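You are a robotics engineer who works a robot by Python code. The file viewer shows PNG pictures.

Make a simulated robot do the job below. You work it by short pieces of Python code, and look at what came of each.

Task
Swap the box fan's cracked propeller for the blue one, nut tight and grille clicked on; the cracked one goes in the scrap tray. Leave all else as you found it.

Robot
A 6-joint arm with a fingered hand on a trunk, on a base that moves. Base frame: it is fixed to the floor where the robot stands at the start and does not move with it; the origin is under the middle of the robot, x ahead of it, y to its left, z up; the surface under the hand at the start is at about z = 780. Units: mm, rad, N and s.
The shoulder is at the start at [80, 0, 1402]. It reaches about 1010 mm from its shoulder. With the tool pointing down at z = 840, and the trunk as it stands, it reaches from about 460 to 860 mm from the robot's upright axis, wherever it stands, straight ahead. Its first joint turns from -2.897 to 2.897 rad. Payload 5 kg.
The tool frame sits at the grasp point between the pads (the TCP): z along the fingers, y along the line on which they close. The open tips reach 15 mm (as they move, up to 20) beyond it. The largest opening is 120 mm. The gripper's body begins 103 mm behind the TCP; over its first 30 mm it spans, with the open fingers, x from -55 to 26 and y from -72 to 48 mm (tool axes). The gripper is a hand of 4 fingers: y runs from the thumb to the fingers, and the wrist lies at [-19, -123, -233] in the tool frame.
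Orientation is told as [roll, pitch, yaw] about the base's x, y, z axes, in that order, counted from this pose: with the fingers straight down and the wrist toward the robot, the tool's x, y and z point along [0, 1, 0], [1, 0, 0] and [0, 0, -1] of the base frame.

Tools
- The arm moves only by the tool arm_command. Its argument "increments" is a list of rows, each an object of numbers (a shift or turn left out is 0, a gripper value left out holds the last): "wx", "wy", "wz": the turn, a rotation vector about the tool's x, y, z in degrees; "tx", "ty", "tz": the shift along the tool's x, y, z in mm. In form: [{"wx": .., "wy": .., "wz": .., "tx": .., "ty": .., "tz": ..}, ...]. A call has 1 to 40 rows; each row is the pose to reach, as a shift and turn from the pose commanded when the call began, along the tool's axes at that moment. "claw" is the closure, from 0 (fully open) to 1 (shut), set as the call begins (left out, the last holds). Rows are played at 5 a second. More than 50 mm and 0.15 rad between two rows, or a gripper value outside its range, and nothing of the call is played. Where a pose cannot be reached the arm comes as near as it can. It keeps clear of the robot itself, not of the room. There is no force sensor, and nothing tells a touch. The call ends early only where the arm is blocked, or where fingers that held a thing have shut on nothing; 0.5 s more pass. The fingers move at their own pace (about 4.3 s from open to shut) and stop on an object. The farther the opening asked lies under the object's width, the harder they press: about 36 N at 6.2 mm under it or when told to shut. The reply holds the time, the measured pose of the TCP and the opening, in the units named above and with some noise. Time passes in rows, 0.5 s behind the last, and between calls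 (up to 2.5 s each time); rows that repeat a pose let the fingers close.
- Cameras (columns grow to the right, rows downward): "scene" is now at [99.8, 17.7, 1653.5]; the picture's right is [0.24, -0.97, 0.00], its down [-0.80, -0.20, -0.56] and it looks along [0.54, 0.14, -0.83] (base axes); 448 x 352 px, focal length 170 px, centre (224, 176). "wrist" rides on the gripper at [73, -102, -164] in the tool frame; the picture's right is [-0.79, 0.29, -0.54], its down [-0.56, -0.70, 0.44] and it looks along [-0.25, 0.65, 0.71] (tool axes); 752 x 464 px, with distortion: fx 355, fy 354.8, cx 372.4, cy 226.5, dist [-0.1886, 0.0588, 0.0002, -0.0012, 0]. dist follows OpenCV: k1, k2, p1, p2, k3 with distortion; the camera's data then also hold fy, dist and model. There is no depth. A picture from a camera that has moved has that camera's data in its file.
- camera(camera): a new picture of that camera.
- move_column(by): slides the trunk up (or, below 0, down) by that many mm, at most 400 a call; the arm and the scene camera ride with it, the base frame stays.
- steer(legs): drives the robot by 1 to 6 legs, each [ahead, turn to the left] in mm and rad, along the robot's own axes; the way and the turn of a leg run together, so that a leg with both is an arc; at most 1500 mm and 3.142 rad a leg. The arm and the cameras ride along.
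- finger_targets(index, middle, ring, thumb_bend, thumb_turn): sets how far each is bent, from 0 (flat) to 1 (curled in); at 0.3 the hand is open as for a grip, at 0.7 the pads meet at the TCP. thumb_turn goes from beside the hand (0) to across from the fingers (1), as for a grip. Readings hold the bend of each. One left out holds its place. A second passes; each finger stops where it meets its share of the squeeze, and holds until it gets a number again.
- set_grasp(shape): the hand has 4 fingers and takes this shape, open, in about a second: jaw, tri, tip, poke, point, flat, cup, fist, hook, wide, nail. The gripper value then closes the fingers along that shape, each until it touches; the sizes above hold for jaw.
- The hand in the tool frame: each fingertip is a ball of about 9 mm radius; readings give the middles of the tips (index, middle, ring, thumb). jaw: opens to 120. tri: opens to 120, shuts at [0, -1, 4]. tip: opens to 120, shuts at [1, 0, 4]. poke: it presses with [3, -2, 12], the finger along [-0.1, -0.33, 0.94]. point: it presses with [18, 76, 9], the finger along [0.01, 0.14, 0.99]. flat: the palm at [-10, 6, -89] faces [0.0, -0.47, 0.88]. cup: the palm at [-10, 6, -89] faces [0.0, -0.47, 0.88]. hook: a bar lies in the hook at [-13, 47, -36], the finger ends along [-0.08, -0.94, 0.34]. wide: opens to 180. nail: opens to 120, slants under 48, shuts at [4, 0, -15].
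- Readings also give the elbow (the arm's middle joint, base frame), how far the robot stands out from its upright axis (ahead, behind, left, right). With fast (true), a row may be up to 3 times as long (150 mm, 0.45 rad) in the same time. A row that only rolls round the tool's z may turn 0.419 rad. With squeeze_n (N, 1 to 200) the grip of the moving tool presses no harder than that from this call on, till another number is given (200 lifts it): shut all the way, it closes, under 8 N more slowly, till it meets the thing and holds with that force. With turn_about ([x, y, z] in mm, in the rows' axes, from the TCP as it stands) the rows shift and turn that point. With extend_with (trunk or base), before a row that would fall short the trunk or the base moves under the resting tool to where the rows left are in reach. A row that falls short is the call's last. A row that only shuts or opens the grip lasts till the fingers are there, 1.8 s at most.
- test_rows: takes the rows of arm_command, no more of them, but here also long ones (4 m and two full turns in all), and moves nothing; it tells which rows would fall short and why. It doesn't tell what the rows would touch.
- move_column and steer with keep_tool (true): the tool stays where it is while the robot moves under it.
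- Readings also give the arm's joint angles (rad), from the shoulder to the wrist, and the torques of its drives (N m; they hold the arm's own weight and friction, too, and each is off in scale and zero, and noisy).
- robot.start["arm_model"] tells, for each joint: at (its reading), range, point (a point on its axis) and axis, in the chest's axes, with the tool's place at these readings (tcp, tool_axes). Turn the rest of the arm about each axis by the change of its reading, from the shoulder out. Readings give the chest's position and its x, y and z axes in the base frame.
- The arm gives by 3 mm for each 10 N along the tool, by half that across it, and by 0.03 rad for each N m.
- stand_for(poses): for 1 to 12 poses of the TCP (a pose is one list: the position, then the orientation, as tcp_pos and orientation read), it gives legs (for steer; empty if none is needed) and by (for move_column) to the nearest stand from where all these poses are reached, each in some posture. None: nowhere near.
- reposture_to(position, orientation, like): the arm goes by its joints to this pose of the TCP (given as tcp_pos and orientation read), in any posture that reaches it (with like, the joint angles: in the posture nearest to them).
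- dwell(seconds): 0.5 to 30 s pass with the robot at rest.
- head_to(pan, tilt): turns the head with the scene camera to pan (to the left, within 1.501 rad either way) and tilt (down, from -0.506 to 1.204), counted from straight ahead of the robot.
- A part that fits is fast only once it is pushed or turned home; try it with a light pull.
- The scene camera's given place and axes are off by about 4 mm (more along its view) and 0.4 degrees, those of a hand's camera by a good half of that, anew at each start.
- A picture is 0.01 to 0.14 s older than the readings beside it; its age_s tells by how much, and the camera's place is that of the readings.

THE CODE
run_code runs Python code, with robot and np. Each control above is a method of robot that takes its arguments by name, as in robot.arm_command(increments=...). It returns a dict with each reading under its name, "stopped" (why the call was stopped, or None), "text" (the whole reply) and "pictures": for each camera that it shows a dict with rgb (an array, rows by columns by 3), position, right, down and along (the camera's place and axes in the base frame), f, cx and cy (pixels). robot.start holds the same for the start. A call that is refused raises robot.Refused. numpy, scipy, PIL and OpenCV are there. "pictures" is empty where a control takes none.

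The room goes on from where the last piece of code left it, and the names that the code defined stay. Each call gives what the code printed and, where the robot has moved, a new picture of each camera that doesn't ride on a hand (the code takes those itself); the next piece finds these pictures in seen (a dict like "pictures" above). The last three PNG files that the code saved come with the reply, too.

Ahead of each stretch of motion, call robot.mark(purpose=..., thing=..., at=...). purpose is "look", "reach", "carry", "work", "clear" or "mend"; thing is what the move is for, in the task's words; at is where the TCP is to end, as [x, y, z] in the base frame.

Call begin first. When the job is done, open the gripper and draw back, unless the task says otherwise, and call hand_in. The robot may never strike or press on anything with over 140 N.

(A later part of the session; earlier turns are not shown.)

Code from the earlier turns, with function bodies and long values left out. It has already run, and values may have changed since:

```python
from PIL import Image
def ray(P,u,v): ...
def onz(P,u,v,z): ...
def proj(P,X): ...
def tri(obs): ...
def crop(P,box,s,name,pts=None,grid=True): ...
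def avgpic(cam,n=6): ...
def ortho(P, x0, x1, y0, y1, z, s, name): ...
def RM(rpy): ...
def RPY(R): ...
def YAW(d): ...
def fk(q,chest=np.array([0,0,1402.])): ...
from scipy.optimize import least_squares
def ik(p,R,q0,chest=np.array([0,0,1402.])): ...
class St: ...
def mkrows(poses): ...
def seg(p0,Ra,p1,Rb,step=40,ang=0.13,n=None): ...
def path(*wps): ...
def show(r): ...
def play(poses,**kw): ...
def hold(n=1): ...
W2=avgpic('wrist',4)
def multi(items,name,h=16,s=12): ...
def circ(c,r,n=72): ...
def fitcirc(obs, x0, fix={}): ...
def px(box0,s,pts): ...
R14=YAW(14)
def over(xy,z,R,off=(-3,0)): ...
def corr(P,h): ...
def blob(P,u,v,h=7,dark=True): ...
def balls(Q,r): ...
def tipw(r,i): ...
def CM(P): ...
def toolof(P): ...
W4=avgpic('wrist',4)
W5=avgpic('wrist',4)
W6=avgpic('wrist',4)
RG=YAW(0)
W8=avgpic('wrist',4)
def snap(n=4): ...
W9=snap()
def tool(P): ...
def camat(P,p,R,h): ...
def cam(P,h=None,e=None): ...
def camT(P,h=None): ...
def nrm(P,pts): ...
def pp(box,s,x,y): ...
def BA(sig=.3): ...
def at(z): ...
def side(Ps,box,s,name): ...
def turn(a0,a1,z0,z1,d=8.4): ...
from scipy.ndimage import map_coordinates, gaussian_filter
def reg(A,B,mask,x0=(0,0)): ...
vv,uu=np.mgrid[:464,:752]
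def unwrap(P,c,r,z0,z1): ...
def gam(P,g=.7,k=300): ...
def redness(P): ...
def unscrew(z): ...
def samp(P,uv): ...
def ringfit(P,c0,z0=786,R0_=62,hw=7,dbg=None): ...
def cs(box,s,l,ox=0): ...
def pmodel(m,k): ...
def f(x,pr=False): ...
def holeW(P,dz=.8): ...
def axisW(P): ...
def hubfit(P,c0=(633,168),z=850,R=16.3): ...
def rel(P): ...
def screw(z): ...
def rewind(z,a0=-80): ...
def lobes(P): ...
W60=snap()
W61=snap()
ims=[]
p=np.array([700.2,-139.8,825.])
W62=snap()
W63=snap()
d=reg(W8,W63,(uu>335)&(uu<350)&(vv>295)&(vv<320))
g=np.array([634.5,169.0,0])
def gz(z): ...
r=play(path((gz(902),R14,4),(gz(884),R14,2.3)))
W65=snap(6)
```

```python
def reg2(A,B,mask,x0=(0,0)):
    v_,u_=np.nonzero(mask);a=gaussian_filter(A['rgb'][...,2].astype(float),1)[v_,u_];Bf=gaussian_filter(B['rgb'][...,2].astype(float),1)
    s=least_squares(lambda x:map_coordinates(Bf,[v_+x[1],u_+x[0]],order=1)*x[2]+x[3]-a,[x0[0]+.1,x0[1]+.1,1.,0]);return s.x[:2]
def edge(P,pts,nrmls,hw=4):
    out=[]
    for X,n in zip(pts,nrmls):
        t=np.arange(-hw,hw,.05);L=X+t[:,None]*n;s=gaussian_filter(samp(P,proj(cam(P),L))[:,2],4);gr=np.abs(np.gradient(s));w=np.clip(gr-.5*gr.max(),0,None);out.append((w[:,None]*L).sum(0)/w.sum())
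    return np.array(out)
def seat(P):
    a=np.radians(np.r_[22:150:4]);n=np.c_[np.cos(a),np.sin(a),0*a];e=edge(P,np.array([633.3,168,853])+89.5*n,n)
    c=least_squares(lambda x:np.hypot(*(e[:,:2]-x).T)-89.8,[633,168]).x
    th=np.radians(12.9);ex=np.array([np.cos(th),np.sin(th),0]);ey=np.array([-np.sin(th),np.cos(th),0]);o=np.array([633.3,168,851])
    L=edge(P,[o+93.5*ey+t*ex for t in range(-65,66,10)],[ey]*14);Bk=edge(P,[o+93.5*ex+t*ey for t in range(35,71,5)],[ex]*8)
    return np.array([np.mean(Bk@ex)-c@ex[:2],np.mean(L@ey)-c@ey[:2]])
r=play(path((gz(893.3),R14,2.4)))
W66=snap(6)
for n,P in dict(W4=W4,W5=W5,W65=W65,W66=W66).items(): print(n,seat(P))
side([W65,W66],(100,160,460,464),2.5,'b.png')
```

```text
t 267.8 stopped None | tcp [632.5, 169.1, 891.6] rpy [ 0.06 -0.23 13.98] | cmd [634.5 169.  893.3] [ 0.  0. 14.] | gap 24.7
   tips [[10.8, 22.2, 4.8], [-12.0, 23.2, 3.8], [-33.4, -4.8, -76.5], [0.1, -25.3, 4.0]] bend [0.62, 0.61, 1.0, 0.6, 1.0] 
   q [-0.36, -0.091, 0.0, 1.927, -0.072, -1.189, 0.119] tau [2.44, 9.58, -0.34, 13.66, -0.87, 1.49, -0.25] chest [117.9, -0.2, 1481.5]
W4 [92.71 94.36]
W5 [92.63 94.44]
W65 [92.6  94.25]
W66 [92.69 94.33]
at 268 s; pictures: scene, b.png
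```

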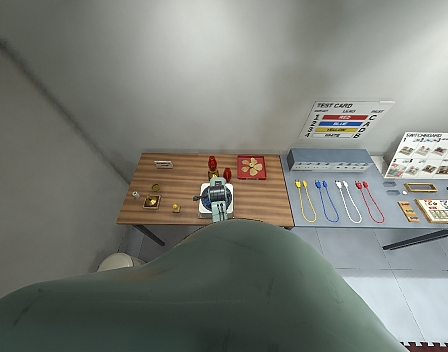

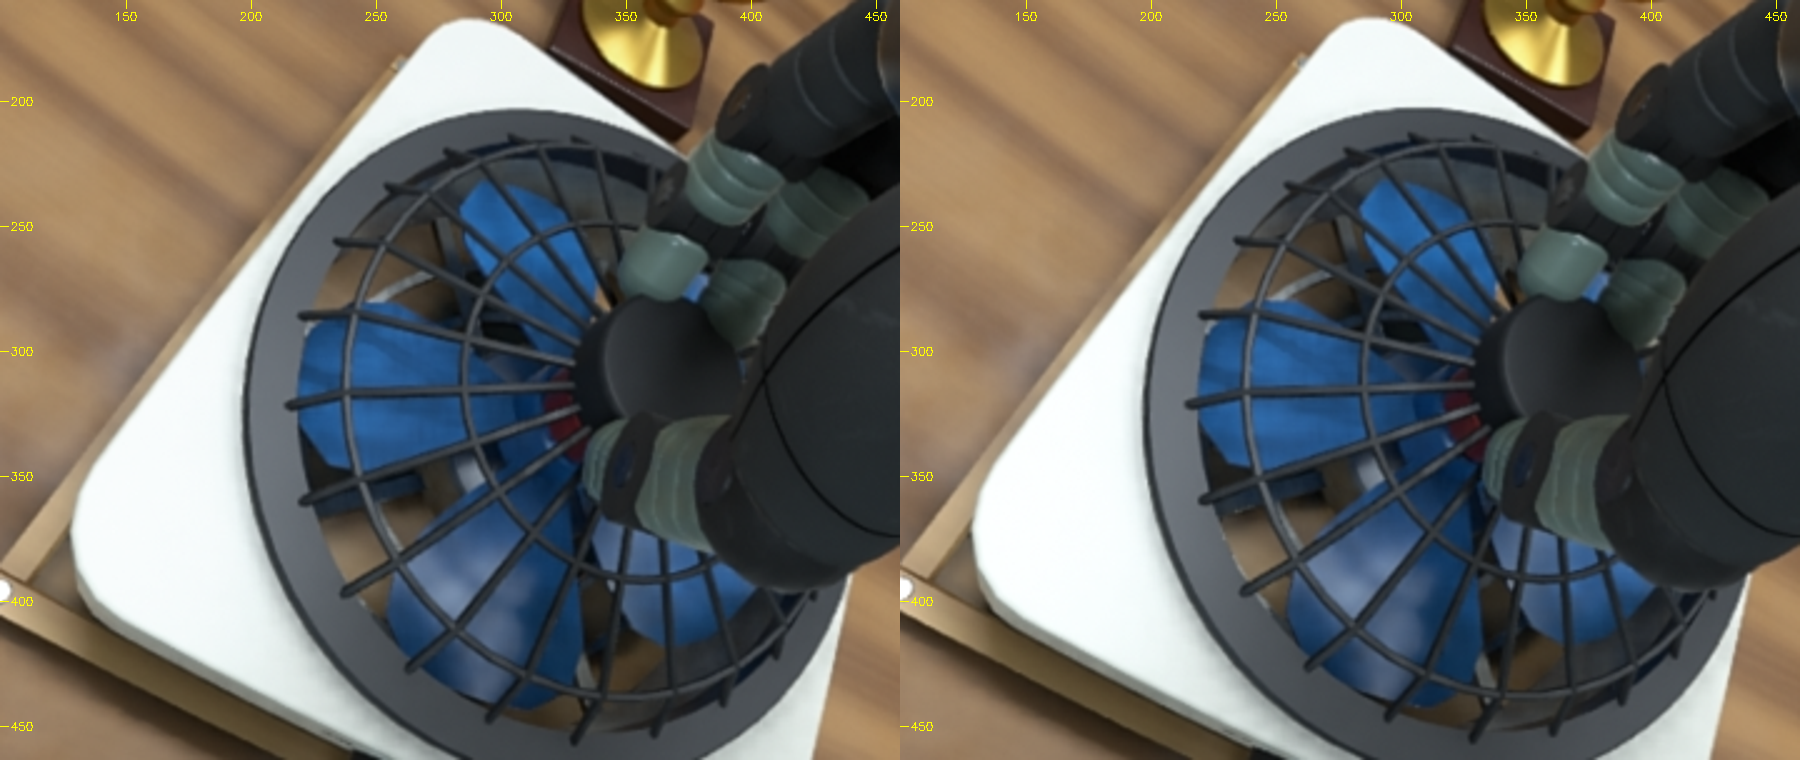

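```python
robot.mark(purpose='clear',thing='grille',at=[625,150,1000])
r=play([(gz(892.3),R14)]*4+[(gz(z),R14) for z in (894,899,910,930)]+seg(gz(930),R14,[625,150,1000],R14,26),claw=0.4)
W67=snap(6)
print(seat(W67),seat(W2))
crop(W67,(0,0,752,464),2,'a.png')
S9=avgpic('scene')
ortho(S9,350,1100,-330,800,780,1.2,'c.png')
```

```text
t 270.4 stopped None | tcp [622.9, 149.0, 1000.4] rpy [-0.06 -0.23 13.98] | cmd [ 625.  150. 1000.] [ 0.  0. 14.] | gap 71.2
   tips [[11.3, 44.9, 4.7], [-11.7, 44.4, 4.9], [-33.0, -7.5, -65.9], [-0.2, -45.2, 2.4]] bend [0.46, 0.46, 0.95, 0.47, 1.0] 
   q [-0.312, -0.04, 0.0, 2.208, -0.042, -1.517, 0.058] tau [1.21, 8.24, -0.53, 10.49, -0.08, 1.39, -0.07] chest [118.7, -0.1, 1481.4]
[92.9  94.32] [93.18 94.44]
at 270 s; pictures: scene, a.png, c.png
```

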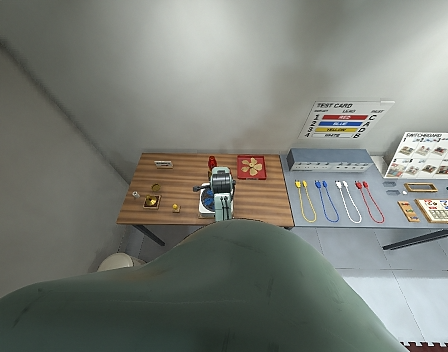

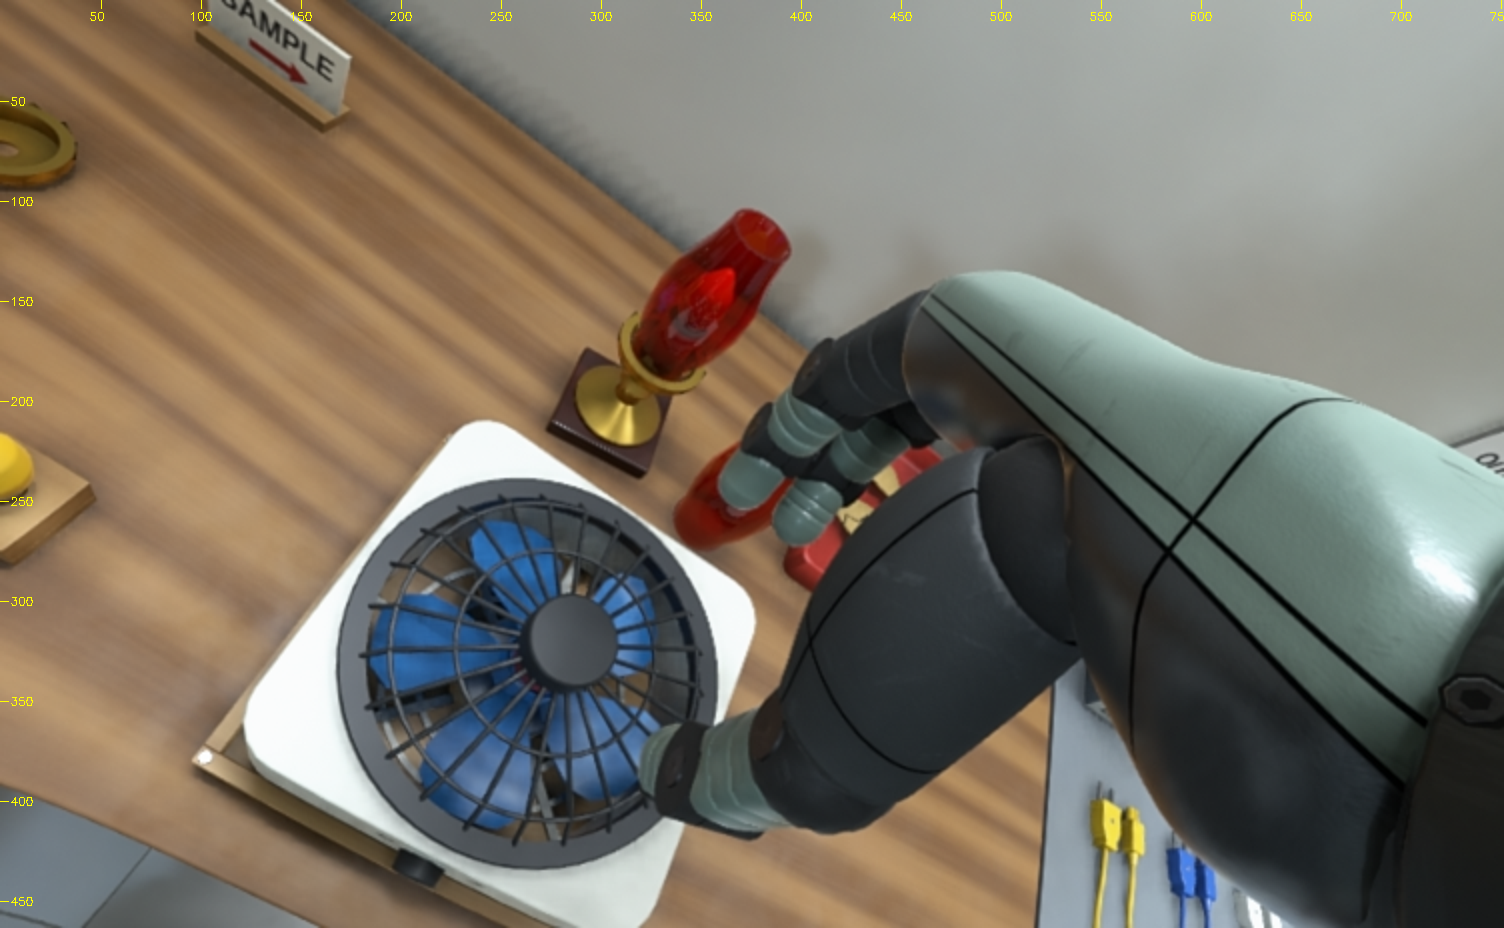

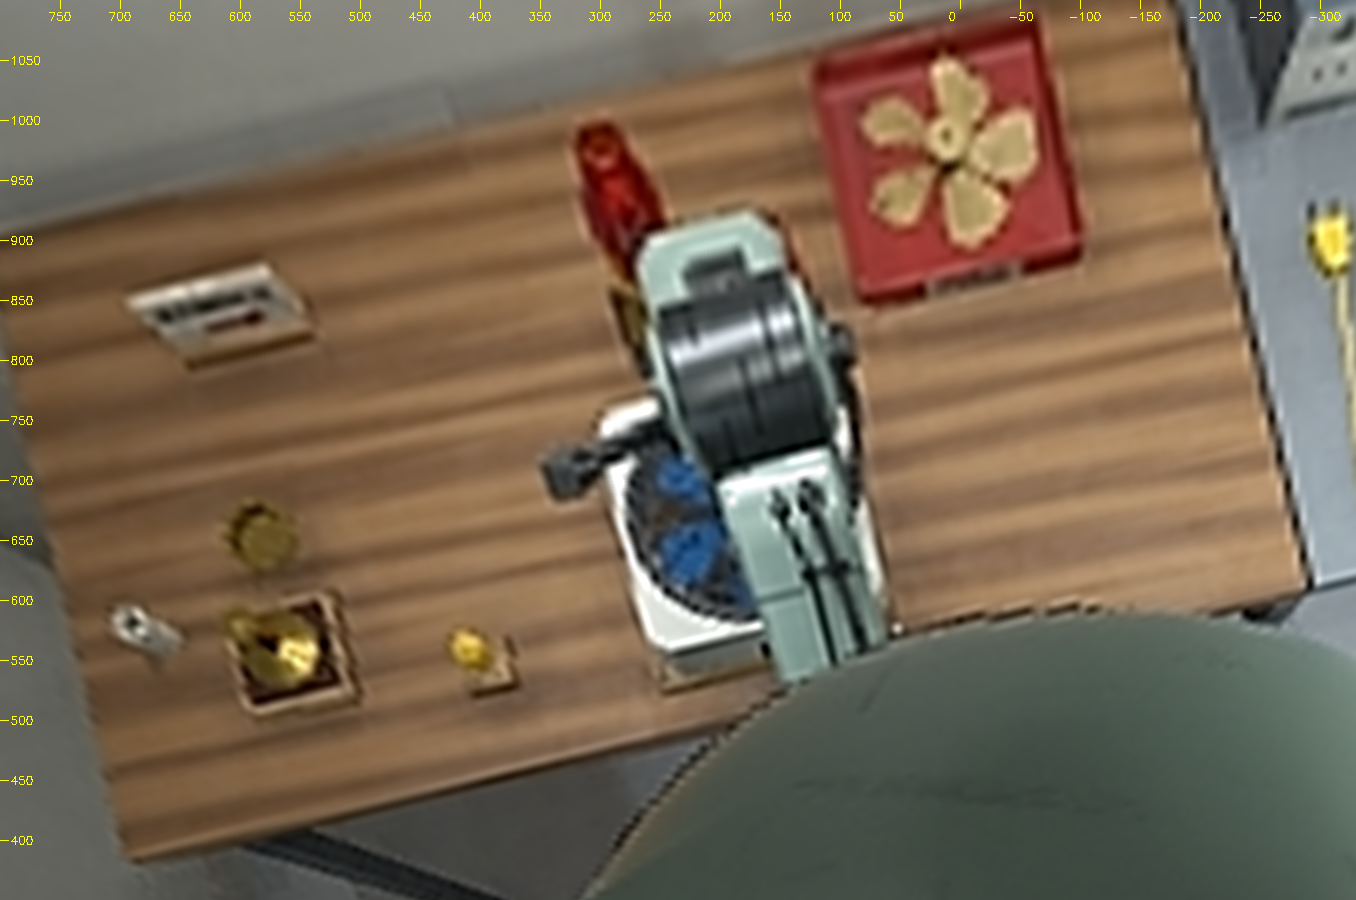

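Request:
hand_in()

```text
Handed in.
```

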